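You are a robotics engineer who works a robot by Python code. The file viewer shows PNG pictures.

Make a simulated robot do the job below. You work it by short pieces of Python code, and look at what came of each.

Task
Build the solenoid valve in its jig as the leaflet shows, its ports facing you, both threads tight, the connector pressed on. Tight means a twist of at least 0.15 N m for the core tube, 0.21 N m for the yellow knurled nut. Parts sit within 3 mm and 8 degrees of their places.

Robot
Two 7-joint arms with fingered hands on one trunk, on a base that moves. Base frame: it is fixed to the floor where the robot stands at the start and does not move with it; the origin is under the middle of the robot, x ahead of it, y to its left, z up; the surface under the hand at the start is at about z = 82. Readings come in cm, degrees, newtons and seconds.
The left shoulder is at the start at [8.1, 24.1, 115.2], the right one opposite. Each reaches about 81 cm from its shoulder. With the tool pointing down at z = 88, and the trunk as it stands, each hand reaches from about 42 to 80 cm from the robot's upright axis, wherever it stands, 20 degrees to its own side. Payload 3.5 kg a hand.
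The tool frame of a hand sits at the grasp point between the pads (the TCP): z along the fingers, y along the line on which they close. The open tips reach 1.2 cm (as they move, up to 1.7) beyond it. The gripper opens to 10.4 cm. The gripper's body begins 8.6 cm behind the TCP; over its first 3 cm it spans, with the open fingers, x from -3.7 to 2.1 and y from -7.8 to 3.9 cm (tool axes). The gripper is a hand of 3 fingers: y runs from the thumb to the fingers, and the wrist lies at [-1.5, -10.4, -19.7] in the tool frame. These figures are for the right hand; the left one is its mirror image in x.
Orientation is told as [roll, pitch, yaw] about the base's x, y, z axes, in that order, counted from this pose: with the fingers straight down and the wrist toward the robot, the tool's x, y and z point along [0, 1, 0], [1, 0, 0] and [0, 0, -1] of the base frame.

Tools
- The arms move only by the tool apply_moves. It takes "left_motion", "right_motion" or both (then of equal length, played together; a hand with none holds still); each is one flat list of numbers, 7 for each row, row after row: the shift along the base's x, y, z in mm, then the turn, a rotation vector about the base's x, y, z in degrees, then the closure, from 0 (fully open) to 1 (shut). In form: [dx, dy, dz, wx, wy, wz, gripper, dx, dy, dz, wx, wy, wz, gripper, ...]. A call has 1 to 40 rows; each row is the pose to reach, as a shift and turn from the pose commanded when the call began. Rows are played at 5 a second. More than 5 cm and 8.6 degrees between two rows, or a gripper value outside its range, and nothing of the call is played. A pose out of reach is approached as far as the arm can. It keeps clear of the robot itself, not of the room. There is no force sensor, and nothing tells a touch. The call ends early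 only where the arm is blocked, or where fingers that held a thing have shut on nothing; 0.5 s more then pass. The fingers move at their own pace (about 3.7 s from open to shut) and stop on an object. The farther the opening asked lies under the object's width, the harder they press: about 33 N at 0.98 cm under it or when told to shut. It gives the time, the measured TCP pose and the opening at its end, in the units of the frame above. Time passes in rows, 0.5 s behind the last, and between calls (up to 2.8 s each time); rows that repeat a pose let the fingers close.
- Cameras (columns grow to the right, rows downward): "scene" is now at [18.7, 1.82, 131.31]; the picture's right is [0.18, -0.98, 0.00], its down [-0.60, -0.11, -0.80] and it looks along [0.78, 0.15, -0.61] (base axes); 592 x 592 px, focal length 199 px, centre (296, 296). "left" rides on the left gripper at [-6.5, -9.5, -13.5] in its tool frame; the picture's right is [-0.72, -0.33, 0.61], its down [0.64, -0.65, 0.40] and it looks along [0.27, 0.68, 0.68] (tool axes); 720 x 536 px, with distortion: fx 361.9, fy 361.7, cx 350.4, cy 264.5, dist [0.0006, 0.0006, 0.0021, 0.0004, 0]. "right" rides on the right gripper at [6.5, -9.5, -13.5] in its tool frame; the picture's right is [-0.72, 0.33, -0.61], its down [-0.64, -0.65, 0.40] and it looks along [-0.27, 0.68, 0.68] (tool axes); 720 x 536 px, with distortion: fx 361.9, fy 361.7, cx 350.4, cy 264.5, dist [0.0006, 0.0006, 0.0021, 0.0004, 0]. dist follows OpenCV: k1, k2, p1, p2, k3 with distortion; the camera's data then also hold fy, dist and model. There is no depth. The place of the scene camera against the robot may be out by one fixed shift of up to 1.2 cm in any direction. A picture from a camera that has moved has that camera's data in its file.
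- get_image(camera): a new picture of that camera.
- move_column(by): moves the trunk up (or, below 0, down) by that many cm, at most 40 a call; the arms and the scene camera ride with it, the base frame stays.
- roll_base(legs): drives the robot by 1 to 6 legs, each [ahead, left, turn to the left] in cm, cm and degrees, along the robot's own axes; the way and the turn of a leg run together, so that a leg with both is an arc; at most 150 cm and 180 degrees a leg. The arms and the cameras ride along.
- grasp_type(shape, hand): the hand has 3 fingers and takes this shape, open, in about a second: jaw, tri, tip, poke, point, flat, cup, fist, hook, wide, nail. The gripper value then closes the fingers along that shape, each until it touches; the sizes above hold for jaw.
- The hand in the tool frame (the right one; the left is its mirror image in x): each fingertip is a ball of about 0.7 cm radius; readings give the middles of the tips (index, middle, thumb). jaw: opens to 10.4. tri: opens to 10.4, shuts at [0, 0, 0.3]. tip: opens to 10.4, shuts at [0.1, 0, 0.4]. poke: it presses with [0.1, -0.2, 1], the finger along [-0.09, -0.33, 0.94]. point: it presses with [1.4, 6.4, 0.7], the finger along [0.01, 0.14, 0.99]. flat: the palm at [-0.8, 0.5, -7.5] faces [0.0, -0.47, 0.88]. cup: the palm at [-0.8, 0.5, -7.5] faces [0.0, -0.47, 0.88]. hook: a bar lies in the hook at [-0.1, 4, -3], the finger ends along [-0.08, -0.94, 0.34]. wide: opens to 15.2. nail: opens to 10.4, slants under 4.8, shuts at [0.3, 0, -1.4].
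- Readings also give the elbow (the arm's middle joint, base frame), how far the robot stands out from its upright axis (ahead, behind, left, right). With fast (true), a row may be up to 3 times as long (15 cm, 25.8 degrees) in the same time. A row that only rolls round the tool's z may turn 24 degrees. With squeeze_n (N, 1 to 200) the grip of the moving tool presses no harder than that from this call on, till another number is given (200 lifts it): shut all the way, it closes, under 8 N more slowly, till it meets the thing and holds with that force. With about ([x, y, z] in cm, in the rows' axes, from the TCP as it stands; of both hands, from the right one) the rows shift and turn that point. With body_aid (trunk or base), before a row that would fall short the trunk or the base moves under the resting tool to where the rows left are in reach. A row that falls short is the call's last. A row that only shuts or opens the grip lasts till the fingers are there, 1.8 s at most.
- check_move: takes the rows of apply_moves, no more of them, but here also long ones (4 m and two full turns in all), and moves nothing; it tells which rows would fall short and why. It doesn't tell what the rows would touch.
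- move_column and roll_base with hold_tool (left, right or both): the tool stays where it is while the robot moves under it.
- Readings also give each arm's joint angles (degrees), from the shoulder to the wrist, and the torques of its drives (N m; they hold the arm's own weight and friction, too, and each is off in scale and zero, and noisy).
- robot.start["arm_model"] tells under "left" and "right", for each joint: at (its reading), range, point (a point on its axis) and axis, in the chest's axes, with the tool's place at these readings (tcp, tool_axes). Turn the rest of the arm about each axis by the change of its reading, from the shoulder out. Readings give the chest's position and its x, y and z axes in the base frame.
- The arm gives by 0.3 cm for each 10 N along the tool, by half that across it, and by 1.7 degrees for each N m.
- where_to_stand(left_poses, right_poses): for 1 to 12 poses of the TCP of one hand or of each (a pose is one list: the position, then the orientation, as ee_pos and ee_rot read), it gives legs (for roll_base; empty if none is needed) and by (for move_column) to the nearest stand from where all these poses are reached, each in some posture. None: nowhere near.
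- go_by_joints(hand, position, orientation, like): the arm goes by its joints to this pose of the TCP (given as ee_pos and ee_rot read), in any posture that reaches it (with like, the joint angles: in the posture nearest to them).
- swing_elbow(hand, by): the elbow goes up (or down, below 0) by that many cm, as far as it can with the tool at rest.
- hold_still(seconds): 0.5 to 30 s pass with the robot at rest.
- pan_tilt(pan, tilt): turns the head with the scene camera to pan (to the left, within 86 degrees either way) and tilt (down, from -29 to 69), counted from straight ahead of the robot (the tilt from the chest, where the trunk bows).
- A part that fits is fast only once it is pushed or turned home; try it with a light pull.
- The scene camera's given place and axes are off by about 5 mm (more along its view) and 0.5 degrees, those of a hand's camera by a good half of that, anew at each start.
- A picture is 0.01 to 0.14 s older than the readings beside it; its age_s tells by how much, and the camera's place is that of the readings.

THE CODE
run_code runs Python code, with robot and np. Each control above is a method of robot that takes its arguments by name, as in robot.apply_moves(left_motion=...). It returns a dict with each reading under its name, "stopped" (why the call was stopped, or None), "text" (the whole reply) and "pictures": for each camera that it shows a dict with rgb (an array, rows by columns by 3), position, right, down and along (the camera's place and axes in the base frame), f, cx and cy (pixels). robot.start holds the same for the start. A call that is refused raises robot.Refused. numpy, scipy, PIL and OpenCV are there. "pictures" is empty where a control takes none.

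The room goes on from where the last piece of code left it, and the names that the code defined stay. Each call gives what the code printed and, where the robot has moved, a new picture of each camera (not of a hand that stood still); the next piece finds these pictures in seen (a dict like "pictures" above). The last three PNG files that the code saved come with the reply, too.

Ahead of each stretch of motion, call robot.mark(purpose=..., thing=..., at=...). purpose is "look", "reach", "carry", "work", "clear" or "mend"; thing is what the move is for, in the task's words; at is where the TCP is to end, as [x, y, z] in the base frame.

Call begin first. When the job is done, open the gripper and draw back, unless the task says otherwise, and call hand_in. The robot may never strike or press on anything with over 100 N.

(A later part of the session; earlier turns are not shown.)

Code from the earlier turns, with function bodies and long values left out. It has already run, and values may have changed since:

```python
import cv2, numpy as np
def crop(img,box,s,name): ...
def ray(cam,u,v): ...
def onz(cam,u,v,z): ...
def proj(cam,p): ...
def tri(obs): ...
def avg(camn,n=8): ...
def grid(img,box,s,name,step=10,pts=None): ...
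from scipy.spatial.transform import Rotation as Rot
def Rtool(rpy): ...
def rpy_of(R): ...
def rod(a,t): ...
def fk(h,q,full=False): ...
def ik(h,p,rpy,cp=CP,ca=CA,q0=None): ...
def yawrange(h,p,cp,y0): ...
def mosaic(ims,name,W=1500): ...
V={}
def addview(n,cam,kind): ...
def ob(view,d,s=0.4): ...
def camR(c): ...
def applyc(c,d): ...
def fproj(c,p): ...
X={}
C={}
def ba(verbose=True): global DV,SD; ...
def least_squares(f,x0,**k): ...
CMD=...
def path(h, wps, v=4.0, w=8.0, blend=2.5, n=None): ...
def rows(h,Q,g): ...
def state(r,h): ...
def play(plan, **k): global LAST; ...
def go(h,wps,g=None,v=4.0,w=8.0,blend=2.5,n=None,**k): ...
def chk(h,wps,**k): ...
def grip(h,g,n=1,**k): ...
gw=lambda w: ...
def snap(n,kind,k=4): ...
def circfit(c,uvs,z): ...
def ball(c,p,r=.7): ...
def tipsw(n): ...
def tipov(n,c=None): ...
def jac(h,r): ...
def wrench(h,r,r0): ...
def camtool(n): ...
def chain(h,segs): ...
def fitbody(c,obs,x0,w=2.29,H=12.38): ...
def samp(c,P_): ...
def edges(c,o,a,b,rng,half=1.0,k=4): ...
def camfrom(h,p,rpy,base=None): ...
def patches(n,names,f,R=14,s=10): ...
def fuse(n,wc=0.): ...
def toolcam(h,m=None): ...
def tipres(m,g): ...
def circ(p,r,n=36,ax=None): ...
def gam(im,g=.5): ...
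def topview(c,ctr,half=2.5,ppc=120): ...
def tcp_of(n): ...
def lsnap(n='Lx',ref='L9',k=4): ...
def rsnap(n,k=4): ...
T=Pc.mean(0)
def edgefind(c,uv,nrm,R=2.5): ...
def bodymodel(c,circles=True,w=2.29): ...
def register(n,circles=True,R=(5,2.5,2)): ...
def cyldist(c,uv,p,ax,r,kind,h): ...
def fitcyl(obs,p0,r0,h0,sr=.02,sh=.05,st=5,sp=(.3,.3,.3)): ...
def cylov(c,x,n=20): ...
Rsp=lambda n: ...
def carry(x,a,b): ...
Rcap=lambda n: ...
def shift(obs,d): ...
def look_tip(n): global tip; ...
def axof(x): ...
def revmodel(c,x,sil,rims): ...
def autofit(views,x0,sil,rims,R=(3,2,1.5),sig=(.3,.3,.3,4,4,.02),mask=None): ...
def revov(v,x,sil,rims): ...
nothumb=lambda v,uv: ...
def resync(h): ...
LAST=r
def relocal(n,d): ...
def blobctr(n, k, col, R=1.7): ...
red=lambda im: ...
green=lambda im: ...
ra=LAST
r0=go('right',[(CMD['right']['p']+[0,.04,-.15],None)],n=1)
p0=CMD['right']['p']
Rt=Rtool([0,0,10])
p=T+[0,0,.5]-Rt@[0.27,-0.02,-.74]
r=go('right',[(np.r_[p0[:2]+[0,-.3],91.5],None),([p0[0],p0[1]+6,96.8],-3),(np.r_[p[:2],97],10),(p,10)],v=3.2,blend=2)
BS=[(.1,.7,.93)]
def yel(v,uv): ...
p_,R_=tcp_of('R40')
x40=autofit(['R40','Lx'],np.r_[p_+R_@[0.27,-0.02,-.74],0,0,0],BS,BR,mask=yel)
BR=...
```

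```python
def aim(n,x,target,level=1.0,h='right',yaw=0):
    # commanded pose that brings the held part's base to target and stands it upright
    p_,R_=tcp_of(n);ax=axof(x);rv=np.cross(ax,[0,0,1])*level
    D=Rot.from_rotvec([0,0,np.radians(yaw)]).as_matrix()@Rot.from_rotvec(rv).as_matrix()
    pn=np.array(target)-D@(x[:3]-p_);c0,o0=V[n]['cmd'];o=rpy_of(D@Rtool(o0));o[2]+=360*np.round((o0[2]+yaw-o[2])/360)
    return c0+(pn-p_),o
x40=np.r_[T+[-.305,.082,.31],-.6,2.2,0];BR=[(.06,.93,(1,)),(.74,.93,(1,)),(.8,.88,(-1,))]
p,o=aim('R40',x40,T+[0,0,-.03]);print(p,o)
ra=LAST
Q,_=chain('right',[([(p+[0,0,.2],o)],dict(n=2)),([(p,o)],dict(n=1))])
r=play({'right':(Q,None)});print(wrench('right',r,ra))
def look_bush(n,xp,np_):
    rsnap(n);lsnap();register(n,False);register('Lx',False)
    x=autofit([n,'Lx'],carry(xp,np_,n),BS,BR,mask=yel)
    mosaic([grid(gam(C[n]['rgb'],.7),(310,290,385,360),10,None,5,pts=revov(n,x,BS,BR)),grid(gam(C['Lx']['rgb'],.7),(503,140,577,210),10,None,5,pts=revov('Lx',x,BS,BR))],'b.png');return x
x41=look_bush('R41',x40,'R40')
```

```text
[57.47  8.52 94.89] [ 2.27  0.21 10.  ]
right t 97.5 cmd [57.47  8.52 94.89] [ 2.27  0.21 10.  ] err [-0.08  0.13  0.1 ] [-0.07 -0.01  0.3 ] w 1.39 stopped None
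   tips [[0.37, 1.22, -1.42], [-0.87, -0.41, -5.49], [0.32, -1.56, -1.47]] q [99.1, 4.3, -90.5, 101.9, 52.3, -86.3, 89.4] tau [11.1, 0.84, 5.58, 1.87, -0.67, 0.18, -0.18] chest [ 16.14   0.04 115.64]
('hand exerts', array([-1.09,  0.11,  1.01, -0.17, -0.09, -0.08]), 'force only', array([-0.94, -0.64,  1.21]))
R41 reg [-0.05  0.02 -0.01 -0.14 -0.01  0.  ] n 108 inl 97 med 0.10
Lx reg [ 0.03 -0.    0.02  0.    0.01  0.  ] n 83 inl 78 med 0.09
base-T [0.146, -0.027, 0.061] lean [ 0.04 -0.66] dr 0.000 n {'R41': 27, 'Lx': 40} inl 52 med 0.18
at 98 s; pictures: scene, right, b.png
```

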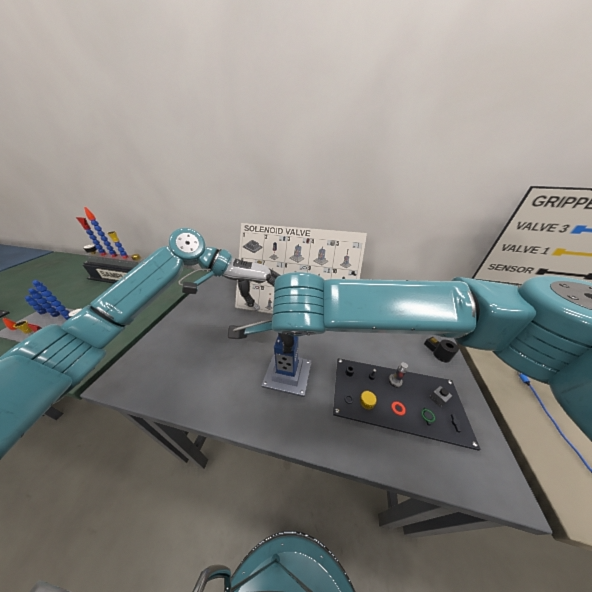

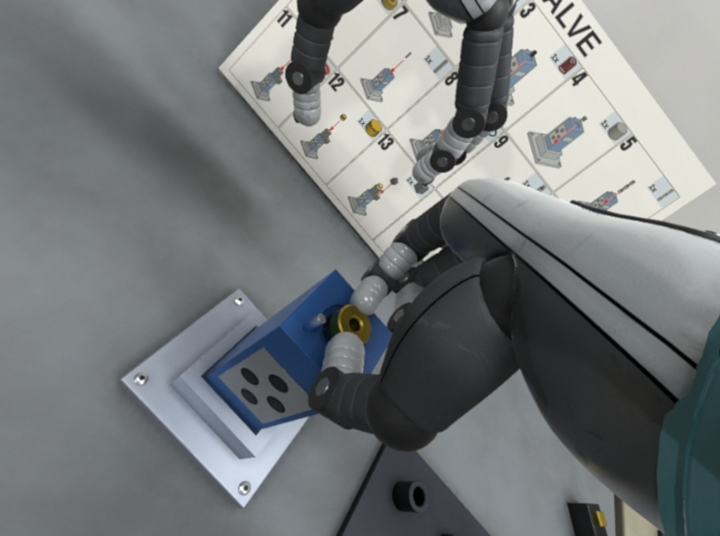

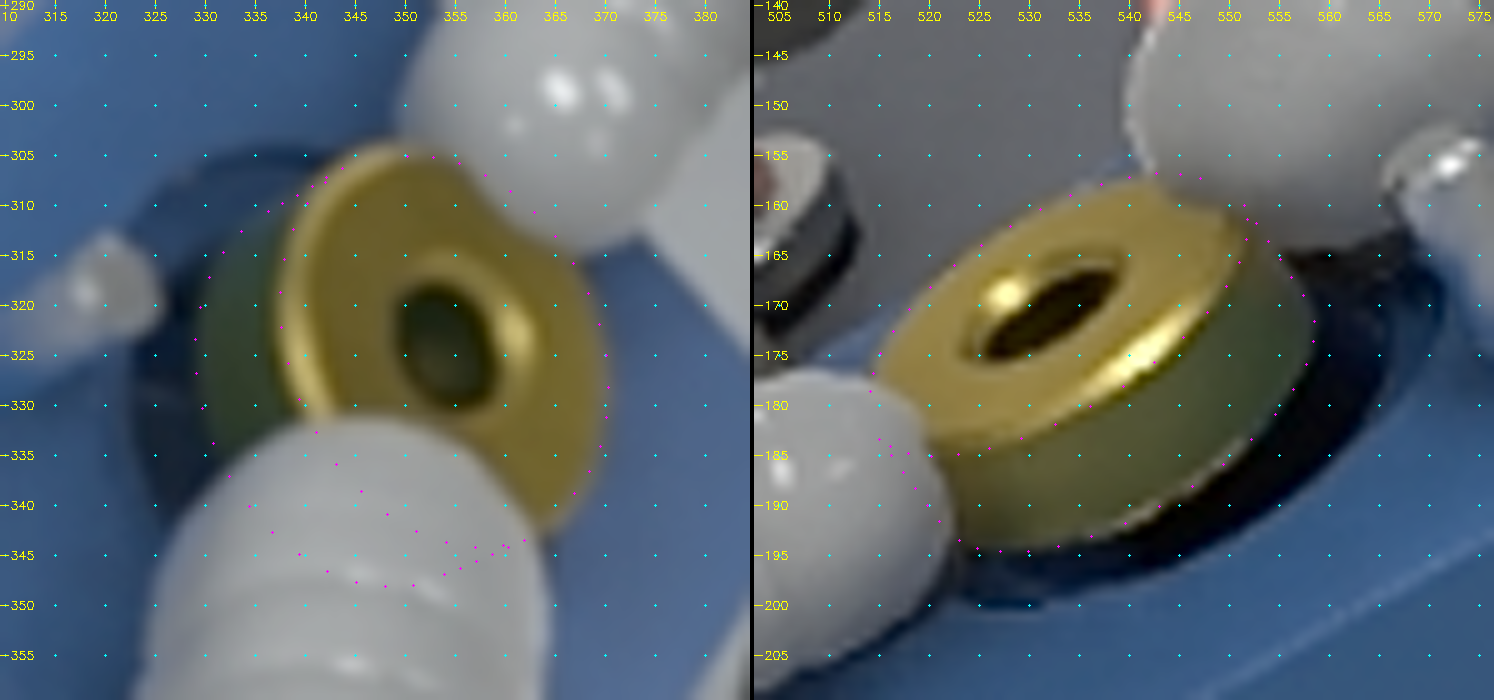

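```python
p0=CMD['right']['p'];d=np.array([-.13,.02,0])
Q,_=chain('right',[([(p0+d,None)],dict(n=1)),([(p0+d+[0,0,-.12],None)],dict(n=1))])
r=play({'right':(Q,None)});print(wrench('right',r,ra))
x42=look_bush('R42',x41,'R41')
```

```text
right t 98.1 cmd [57.34  8.54 94.77] [ 2.27  0.21 10.  ] err [ 0.01 -0.04  0.08] [-0.07 -0.31  0.1 ] w 1.39 stopped None
   tips [[0.37, 1.22, -1.42], [-0.87, -0.41, -5.49], [0.32, -1.56, -1.47]] q [99.0, 4.3, -90.6, 102.1, 52.1, -86.4, 89.6] tau [10.65, 0.76, 4.91, 1.57, -0.45, 0.32, -0.17] chest [ 16.13   0.04 115.64]
('hand exerts', array([ 0.23,  1.39, -0.61, -0.29,  0.23, -0.07]), 'force only', array([-0.55,  0.12, -1.  ]))
R42 reg [-0.05 -0.05 -0.05 -0.18 -0.13 -0.04] n 108 inl 92 med 0.10
Lx reg [ 0.03 -0.02  0.02 -0.    0.    0.01] n 84 inl 77 med 0.10
base-T [0.05, -0.061, 0.017] lean [-0.41 -0.54] dr -0.005 n {'R42': 27, 'Lx': 36} inl 49 med 0.20
at 98 s; pictures: scene, b.png
```

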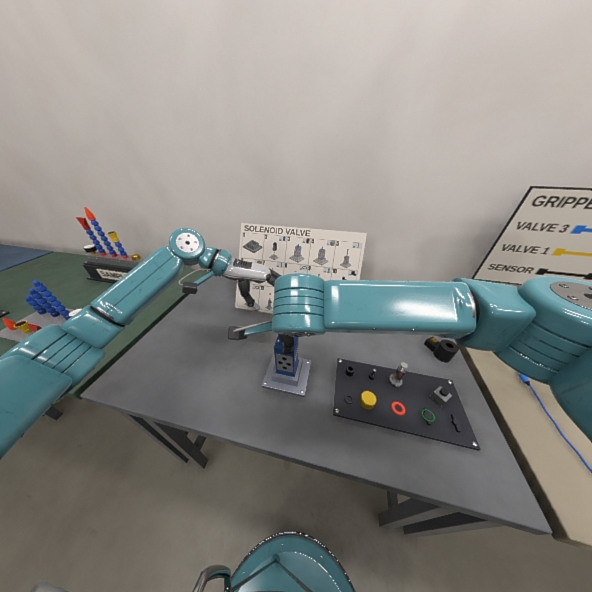

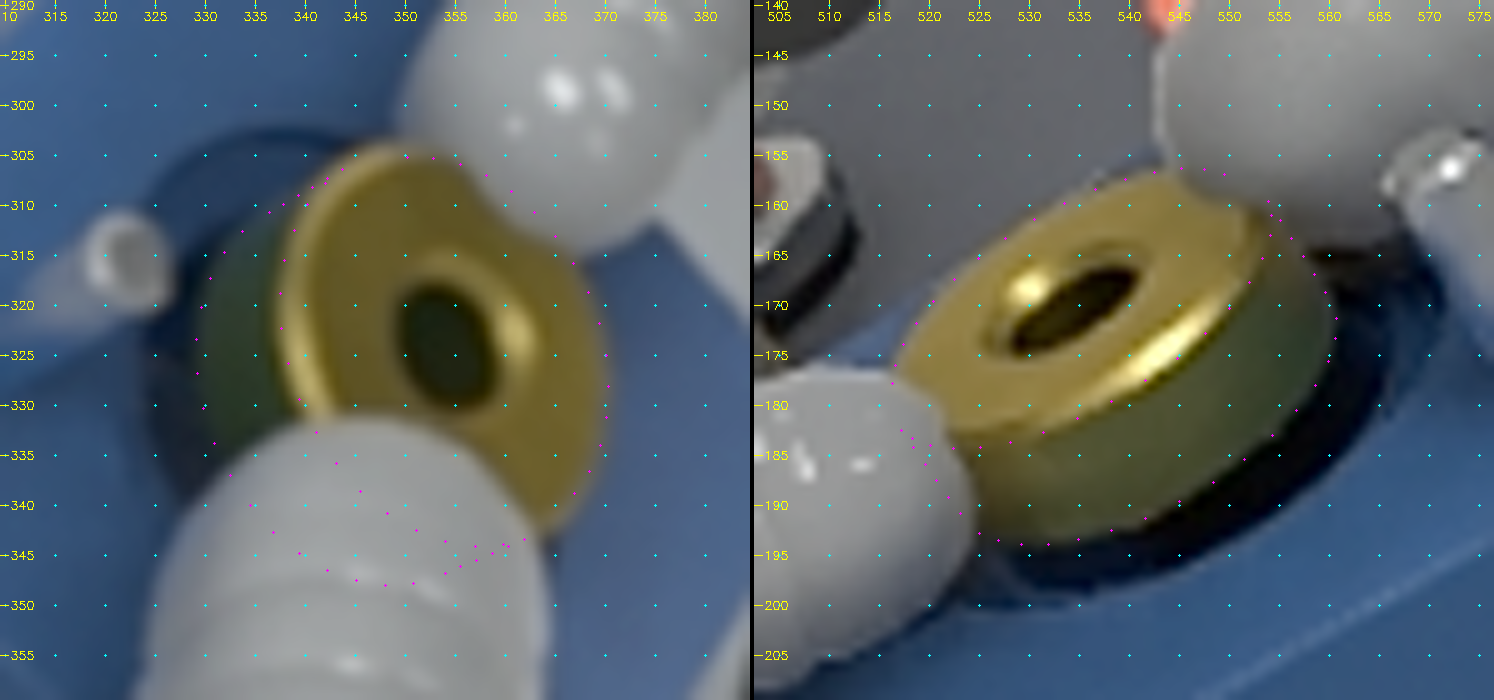

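```python
r=go('right',[(CMD['right']['p']+[-.06,.07,0],None)],n=2,squeeze_n=1.5);print(wrench('right',r,ra))
x43=look_bush('R43',x42,'R42')
```

```text
right t 98.9 cmd [57.28  8.61 94.77] [ 2.27  0.21 10.  ] err [ 0.07 -0.12  0.07] [-0.07 -0.21  0.1 ] w 1.46 stopped None
   tips [[0.37, 1.22, -1.42], [-0.77, -0.33, -5.36], [0.23, -1.63, -1.55]] q [99.0, 4.3, -90.6, 102.1, 52.2, -86.4, 89.6] tau [10.94, 0.09, 5.06, 1.19, -0.33, 0.11, -0.24] chest [ 16.14   0.04 115.64]
('hand exerts', array([ 1.26,  4.88,  0.62, -1.26,  0.64, -0.44]), 'force only', array([-1.07, -0.71, -0.42]))
R43 reg [-0.06 -0.04 -0.03 -0.17 -0.14 -0.03] n 104 inl 96 med 0.10
Lx reg [ 0.04 -0.01  0.03 -0.    0.    0.  ] n 83 inl 78 med 0.10
base-T [0.031, -0.093, 0.007] lean [-1.26 -1.11] dr -0.002 n {'R43': 30, 'Lx': 41} inl 57 med 0.17
at 99 s; pictures: scene, b.png
```

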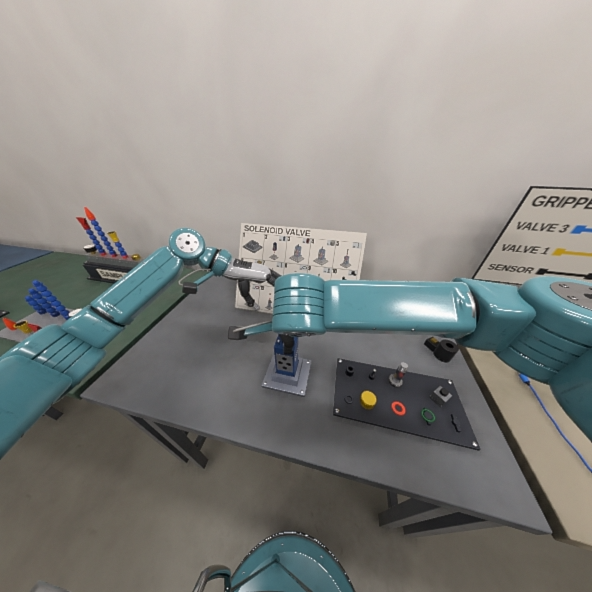

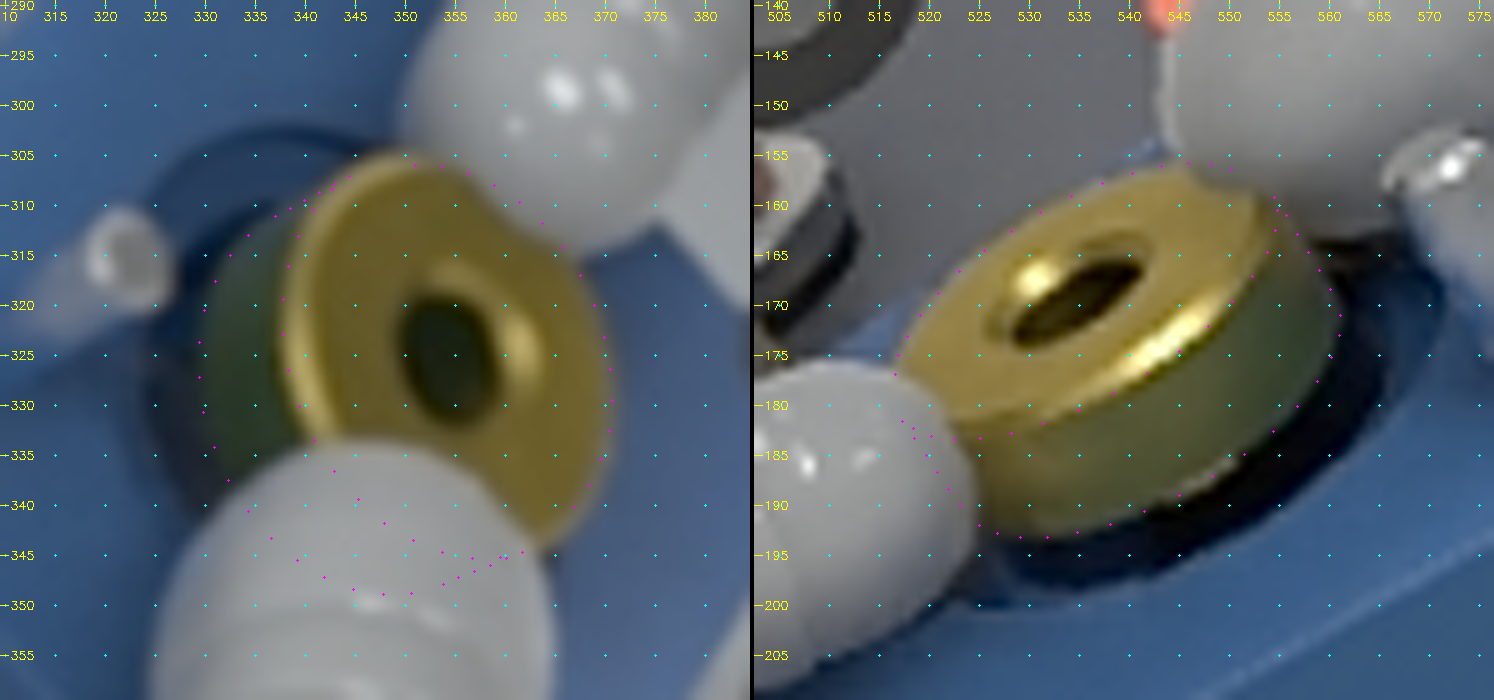

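```python
r=go('right',[(CMD['right']['p']+[0,.06,.05],None)],n=1);print(wrench('right',r,ra))
x44=look_bush('R44',x43,'R43')
```

```text
right t 99.4 cmd [57.28  8.67 94.82] [ 2.27  0.21 10.  ] err [ 0.04  0.03 -0.  ] [-0.17 -0.11  0.2 ] w 1.53 stopped None
   tips [[0.37, 1.22, -1.42], [-0.84, -0.42, -5.08], [0.12, -1.6, -1.61]] q [99.0, 4.1, -90.5, 101.7, 52.2, -86.4, 89.4] tau [11.36, 0.06, 5.55, 1.05, -0.51, 0.34, -0.23] chest [ 16.13   0.04 115.64]
('hand exerts', array([ 2.21,  5.46,  1.48, -1.19,  0.76, -0.33]), 'force only', array([-0.49,  0.28,  0.23]))
R44 reg [ 0.01 -0.05 -0.11 -0.07 -0.01 -0.  ] n 105 inl 94 med 0.11
Lx reg [ 0.04 -0.02  0.03  0.    0.    0.01] n 83 inl 77 med 0.10
base-T [0.033, -0.022, 0.074] lean [1.24 0.45] dr -0.011 n {'R44': 31, 'Lx': 31} inl 51 med 0.15
at 99 s; pictures: scene, b.png
```

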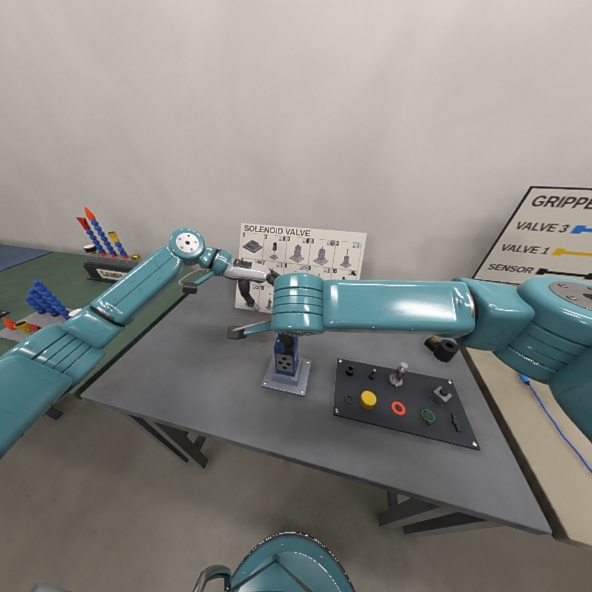

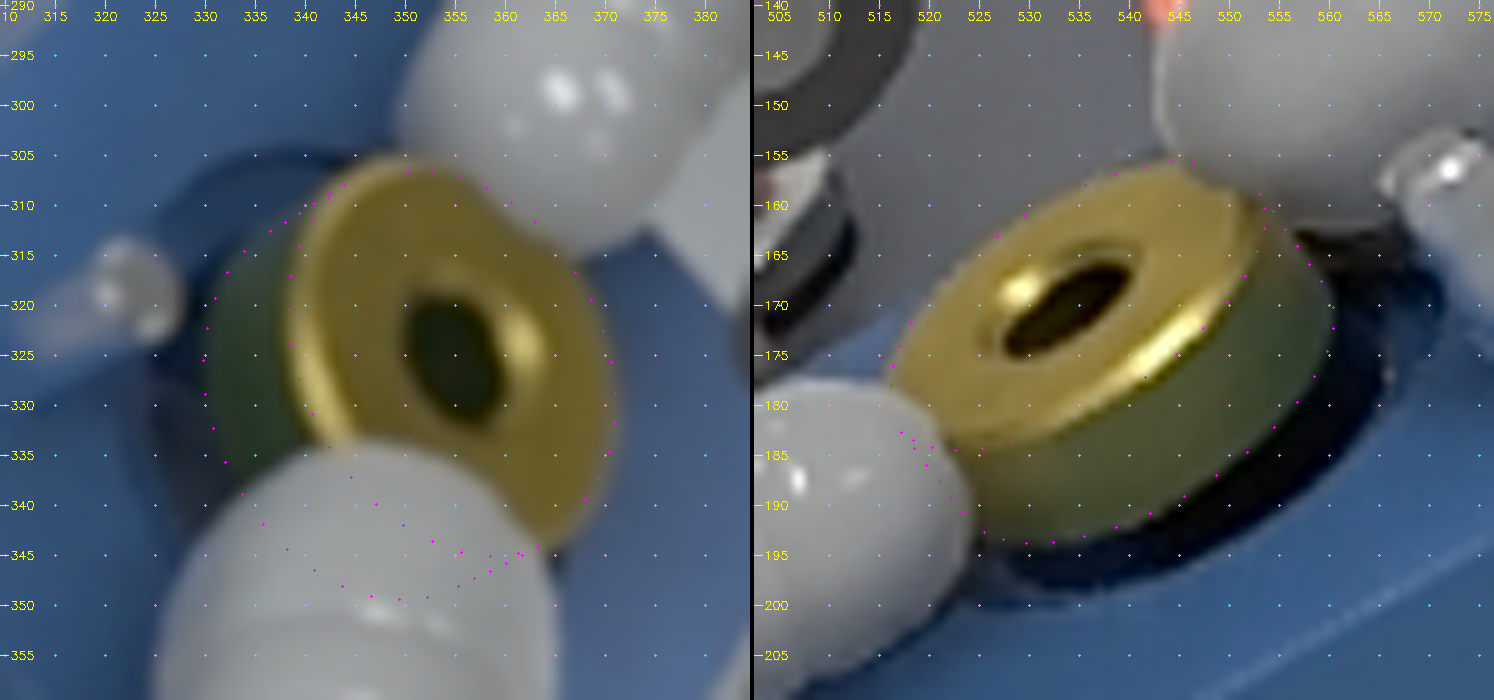

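```python
robot.mark(purpose='clear',thing='brass bush',at=list(CMD['right']['p']))
r=grip('right',gw(2.7))
rsnap('R45');lsnap();register('R45',False);register('Lx',False)
mosaic([grid(gam(C['R45']['rgb'],.7),(310,290,385,360),10,None,5),grid(gam(C['Lx']['rgb'],.7),(503,140,577,210),10,None,5)],'b.png')
```

```text
right t 100.7 cmd [57.28  8.67 94.82] [ 2.27  0.21 10.  ] err [ 0.04  0.05 -0.  ] [-0.07 -0.01  0.3 ] w 2.71 stopped None
   tips [[0.18, 1.98, -1.4], [-0.84, -0.42, -5.08], [0.2, -2.14, -1.68]] q [99.0, 4.1, -90.5, 101.7, 52.2, -86.4, 89.4] tau [11.01, 0.78, 5.41, 1.45, -0.59, 0.2, -0.21] chest [ 16.14   0.04 115.64]
R45 reg [ 0.01 -0.06 -0.11 -0.07 -0.   -0.  ] n 106 inl 98 med 0.11
Lx reg [ 0.04 -0.2   0.02 -0.52  0.03  0.2 ] n 95 inl 93 med 0.11
at 101 s; pictures: scene, right, b.png
```

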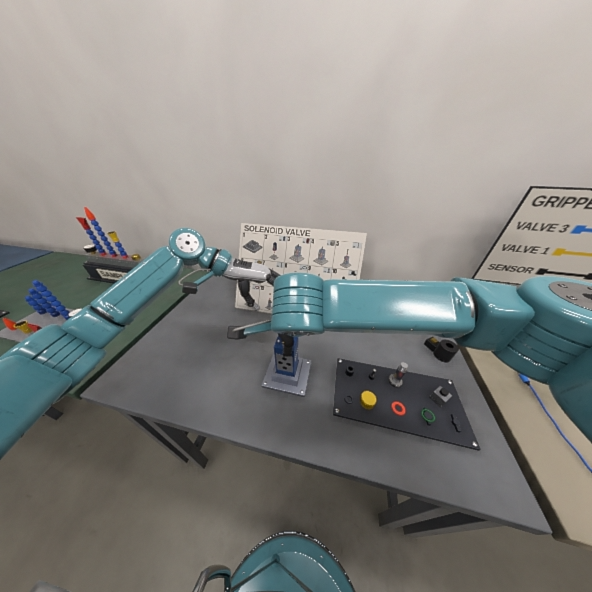

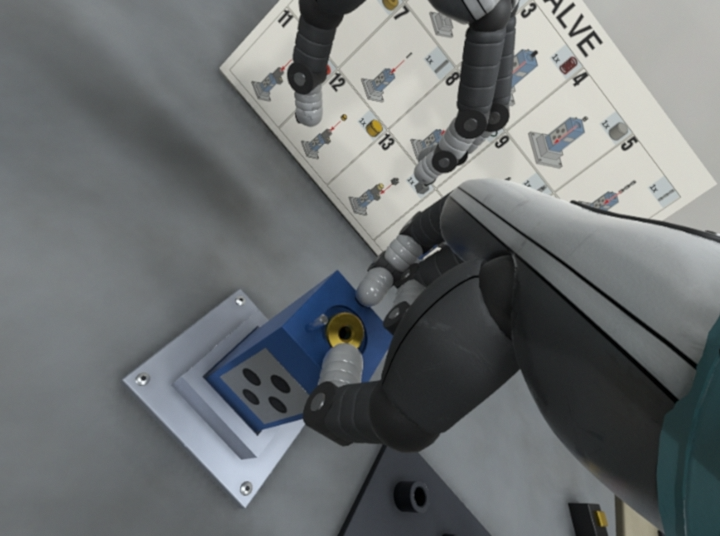

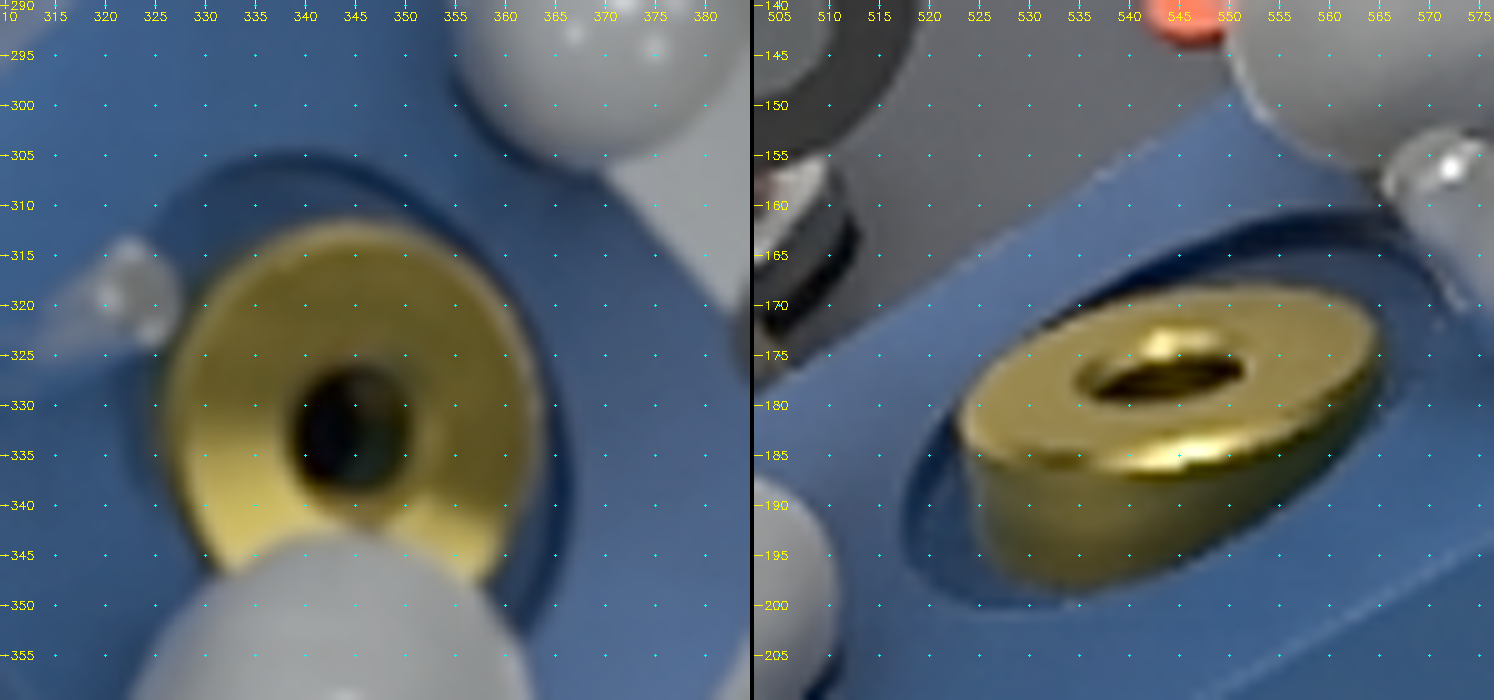

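```python
x45=fitcyl([('R45','t',[(326,330),(329,319.5),(336,313),(345,311),(355,314.5),(362,323),(363.8,332),(361.5,342),(327.5,339.5)]),('Lx','t',[(523,181.5),(526,186),(533,187.3),(545,187.7),(555,184.5),(562,179.5),(565.3,174),(562,169.3),(553,167.7),(541,169.3),(530,174)])],T+[0,0,-.4],.935,.7,sr=.005,sh=.005,st=30,sp=(.2,.2,.2))
ax=axof(x45);print(np.degrees(np.arccos(ax[2])),np.degrees(np.arctan2(ax[1],ax[0])),x45[:3]+ax*x45[6]-T)
grid(gam(C['Lx']['rgb'],.7),(420,60,660,270),6,'a.png',10);
```

```text
bottom [57.26  8.86 94.98] -T [0.155, 0.028, -0.506] lean [-21.42  -1.1 ] r,h [0.937, 0.7] sd [0.01 0.01 0.01 0.84 0.69 0.   0.  ] res [-0.09  0.29  0.19  0.03  0.09  0.43  0.46  0.52 -0.15 -0.53 -0.15 -0.6
  0.55  0.39 -0.28 -0.09  0.34  0.06 -0.27 -0.79]
20.520961246582566 -177.06776402673597 [-0.09  0.02  0.15]
at 101 s; pictures: a.png
```

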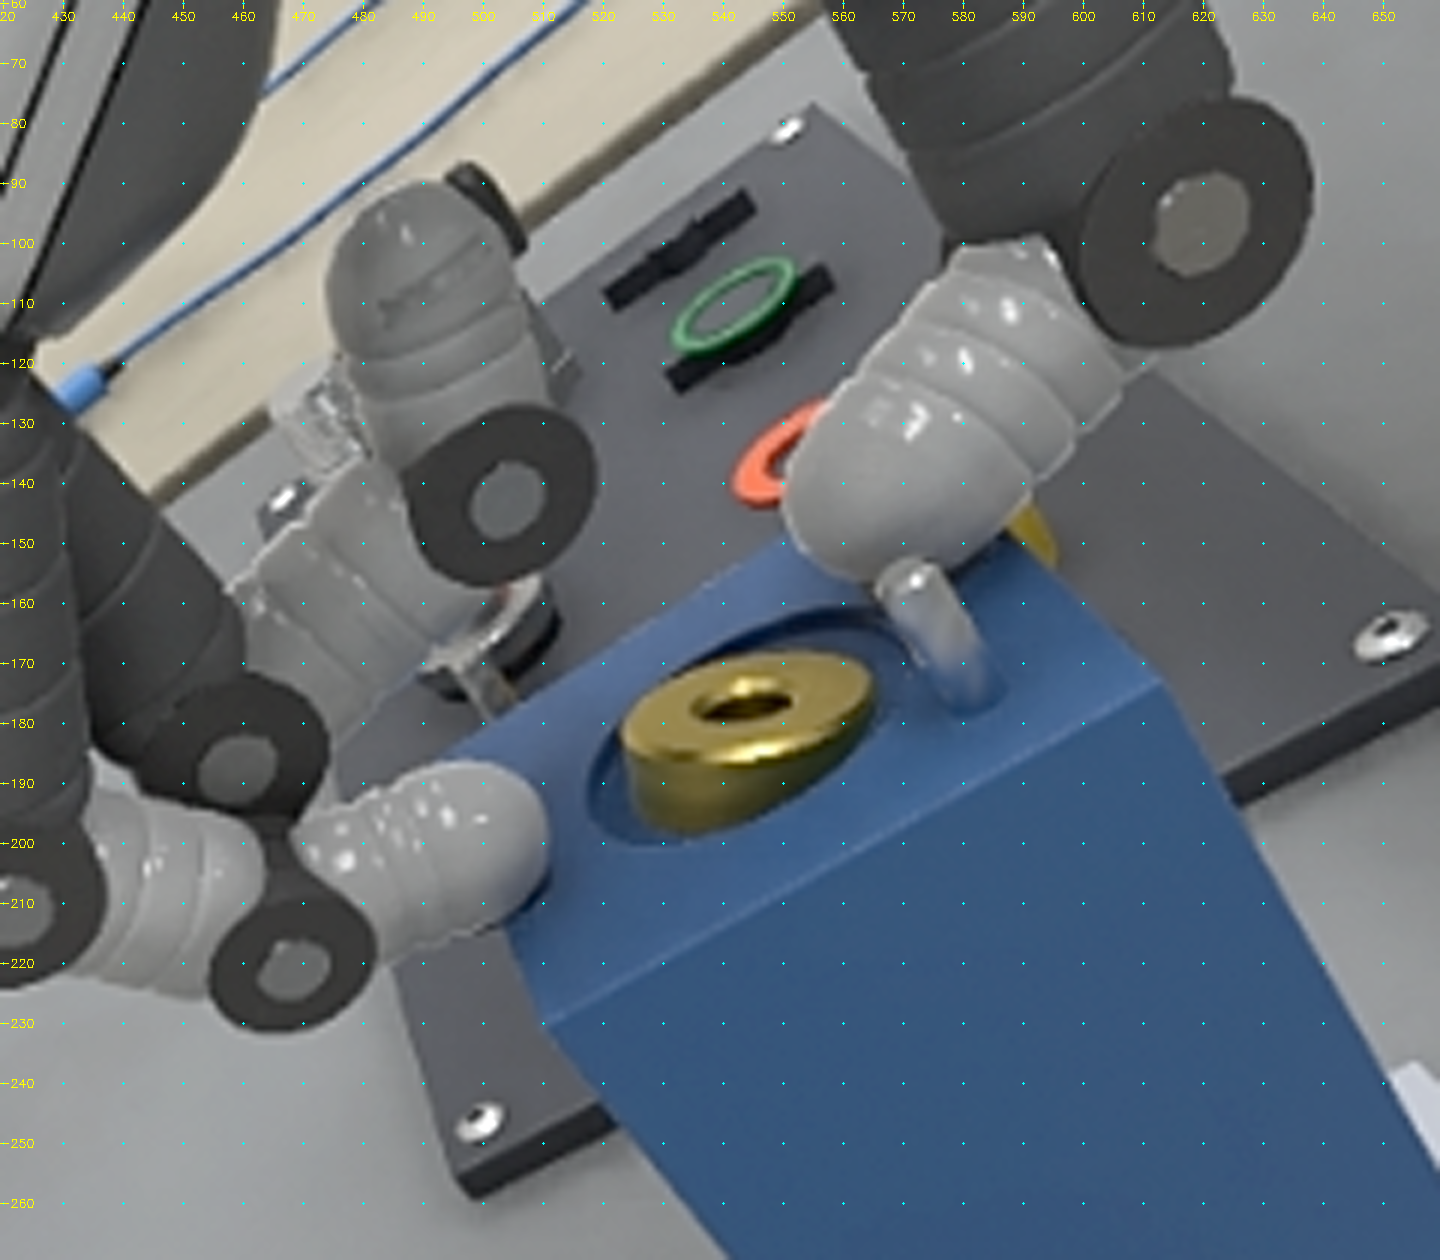

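```python
p_,R_=tcp_of('R45');it=p_+R_@V['R45']['tips'][0];print(it-T)
p0=CMD['right']['p'];d=np.r_[T[:2]+[.7,.03]-it[:2],0]
robot.mark(purpose='mend',thing='brass bush',at=list(p0+d+[.4,0,.3]))
ra=LAST
Q,_=chain('right',[([(p0+[0,0,.85],None),(p0+d+[0,0,.85],None),(p0+d+[0,0,.36],None)],dict(n=6,blend=.4)),([(p0+d+[.4,0,.28],None)],dict(n=4))])
r=play({'right':(Q,None)});print(wrench('right',r,ra))
rsnap('R46');lsnap();register('R46',False);register('Lx',False)
mosaic([grid(gam(C['R46']['rgb'],.7),(310,270,400,360),8,None,5),grid(gam(C['Lx']['rgb'],.7),(483,130,587,220),7,None,5)],'b.png')
```

```text
[2.14 0.33 0.79]
right t 103.0 cmd [56.24  8.36 95.1 ] [ 2.27  0.21 10.  ] err [-0.06  0.09  0.22] [-0.07 -0.01  0.3 ] w 2.71 stopped None
   tips [[0.18, 1.98, -1.4], [-0.83, -0.4, -4.75], [0.2, -2.14, -1.68]] q [99.0, 4.5, -90.0, 104.6, 52.3, -88.3, 91.0] tau [11.21, 1.01, 5.56, 1.12, -0.5, 0.22, -0.29] chest [ 16.14   0.04 115.64]
('hand exerts', array([ 1.45,  0.35,  0.8 , -0.15,  0.44,  0.1 ]), 'force only', array([ 0.07, -0.14, -0.03]))
R46 reg [-0.09  0.05 -0.01 -0.11 -0.01 -0.01] n 98 inl 92 med 0.10
Lx reg [ 0.04 -0.02  0.05 -0.03  0.03  0.  ] n 102 inl 92 med 0.18
at 103 s; pictures: scene, right, b.png
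```

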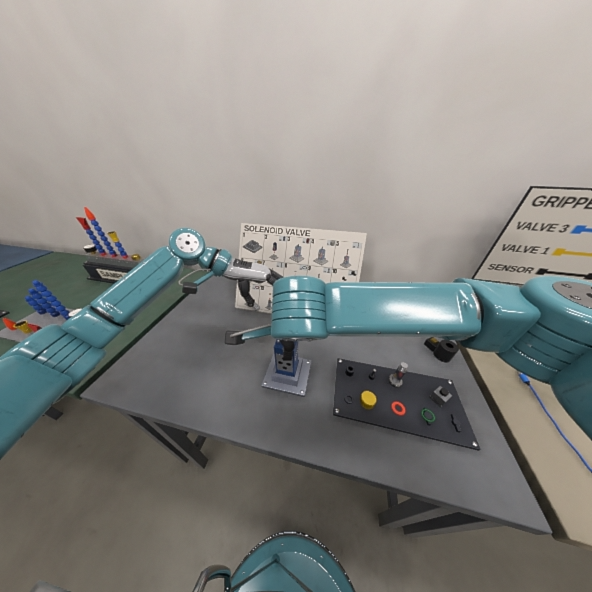

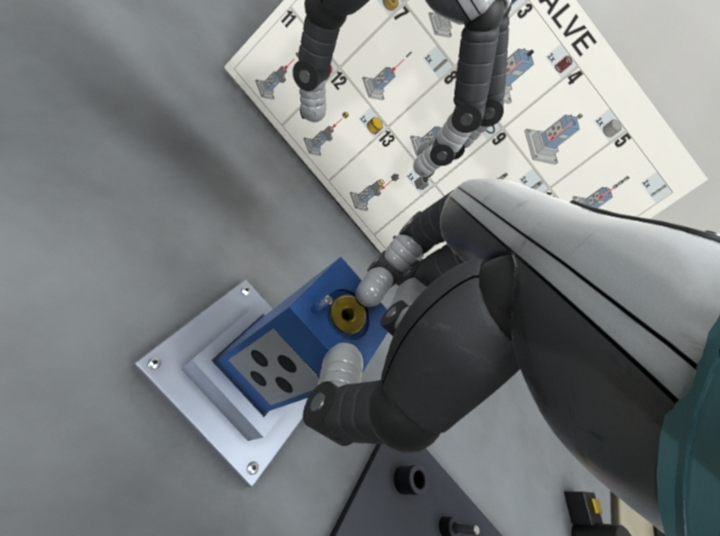

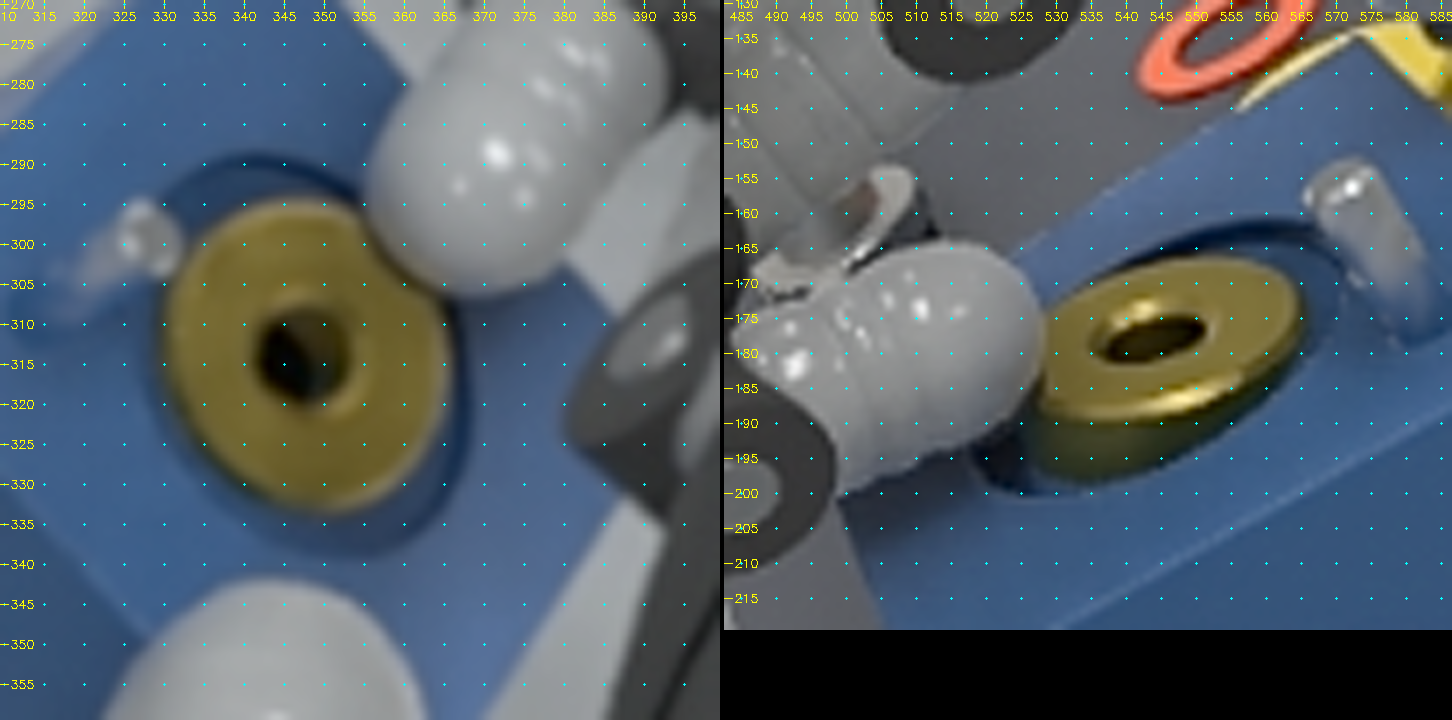

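```python
p0=CMD['right']['p']
r=go('right',[(p0+[-.15,0,-.45],None)],n=4);print(wrench('right',r,ra))
rsnap('R47');lsnap();register('R47',False);register('Lx',False)
mosaic([grid(gam(C['R47']['rgb'],.7),(310,270,400,360),8,None,5),grid(gam(C['Lx']['rgb'],.7),(483,130,587,220),7,None,5)],'b.png')
```

```text
right t 103.9 cmd [56.09  8.36 94.65] [ 2.27  0.21 10.  ] err [-0.08 -0.03  0.16] [-0.07 -0.11  0.2 ] w 2.78 stopped None
   tips [[0.23, 2.06, -1.4], [-0.83, -0.4, -4.75], [0.2, -2.14, -1.68]] q [98.6, 4.7, -90.3, 104.9, 51.8, -88.1, 91.3] tau [10.57, -0.43, 4.91, 2.19, -0.53, 0.16, -0.13] chest [ 16.15   0.04 115.64]
('hand exerts', array([-3.1 ,  1.51, -1.43, -0.24, -0.69, -0.36]), 'force only', array([-1.15,  0.16, -0.09]))
R47 reg [ 0.07 -0.05  0.01 -0.19 -0.01 -0.02] n 95 inl 88 med 0.10
Lx reg [ 0.04 -0.05  0.04 -0.15  0.02  0.01] n 102 inl 90 med 0.12
at 104 s; pictures: scene, right, b.png
```

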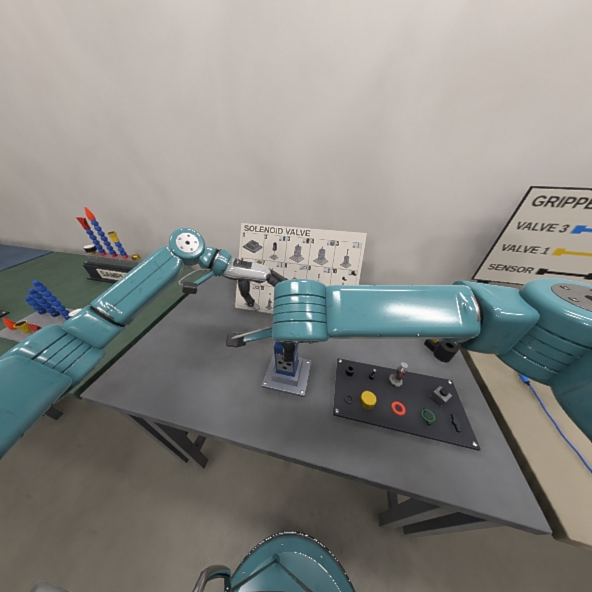

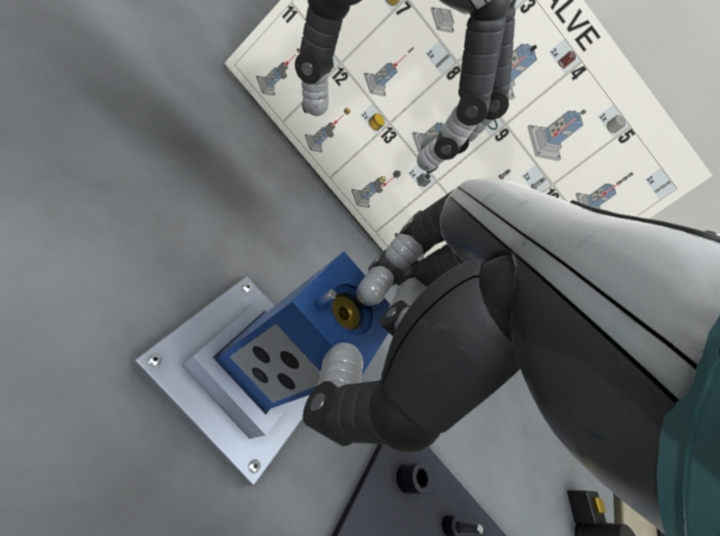

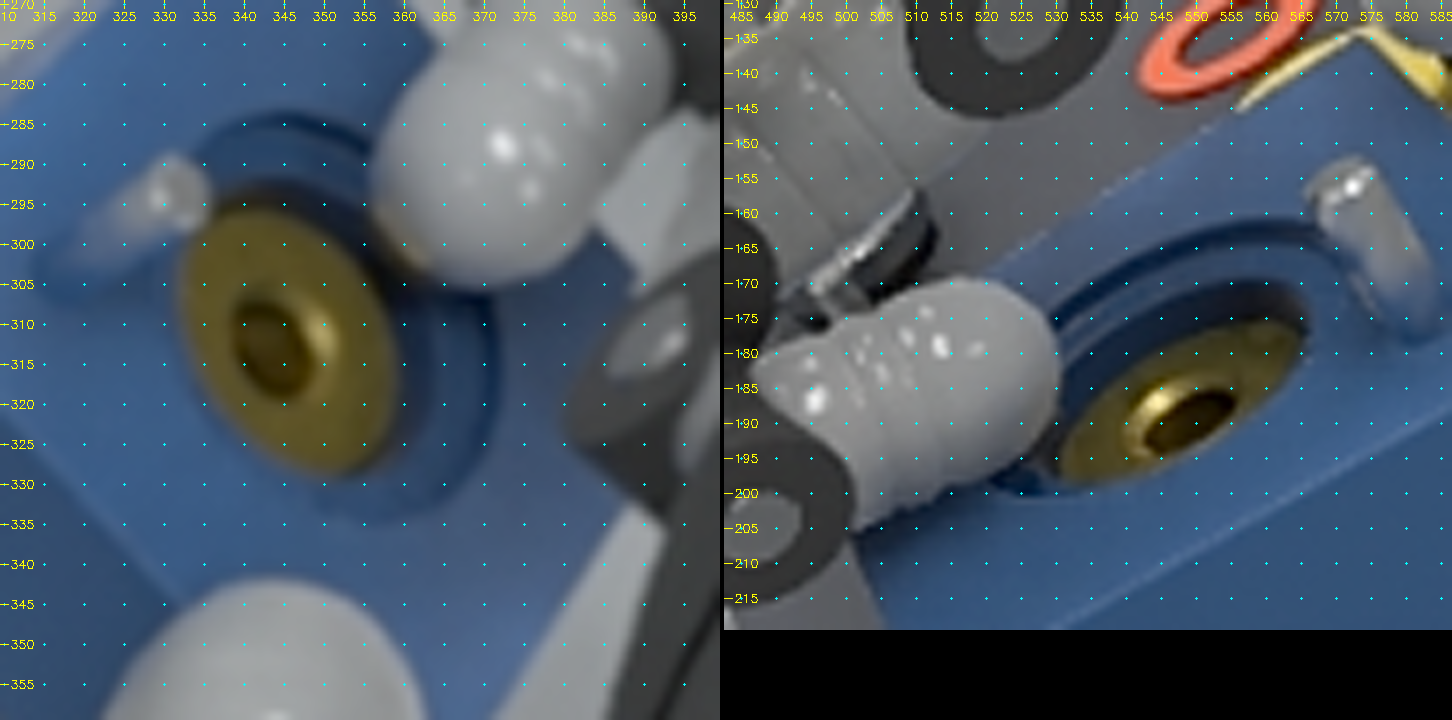

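```python
print('bush top',tri([(C['R47'],345.3,312.7),(C['Lx'],547.8,188.9)])[0]-T)
pn=X['pin'];print(pn);Rt=Rtool([0,0,10]);NP=np.array([.3,-.08,-1.43]);p=pn-[0,0,.6]-Rt@NP
p0=CMD['right']['p']
robot.mark(purpose='reach',thing='pin',at=list(p))
Q=path('right',[(p0+[0,0,2.3],10),([p[0],p[1]+3,95],10),([p[0],p[1],89],10),(p+[0,0,1.6],10)],v=3.5)
g=np.where(np.arange(len(Q))<2,gw(2.7),gw(1.7))
r=play({'right':(Q,g)})
rsnap('R48');lsnap();c=C['R48']
a=grid(gam(c['rgb'],.7),(300,275,400,385),7,None,pts=np.vstack([tipov('R48'),fproj(c,circ(pn,.25,10))]))
mosaic([a,grid(C['Lx']['rgb'],(460,110,540,200),8,None,20,pts=fproj(C['Lx'],pn))],'a.png')
patches('R48',['trayFL','tcFL','trayNL','tube','sBR','jigFR'],'c.png',R=20,s=8)
```

```text
bush top [ 0.04 -0.05 -0.58]
[ 59.57 -12.67  86.1 ]
right t 106.6 cmd [ 59.7  -12.95  85.67] [ 0.  0. 10.] err [ 0.07 -0.09 -0.06] [-0.1  0.   0.2] w 1.73 stopped None
   tips [[0.33, 1.61, -1.36], [-0.95, -0.37, -4.84], [0.2, -1.56, -1.52]] q [89.4, 43.2, -97.7, 120.1, 39.3, -70.0, 77.7] tau [10.27, 1.08, 5.08, 2.79, -0.61, 0.25, -0.14] chest [ 16.1    0.06 115.59]
at 107 s; pictures: scene, right, a.png, c.png
```

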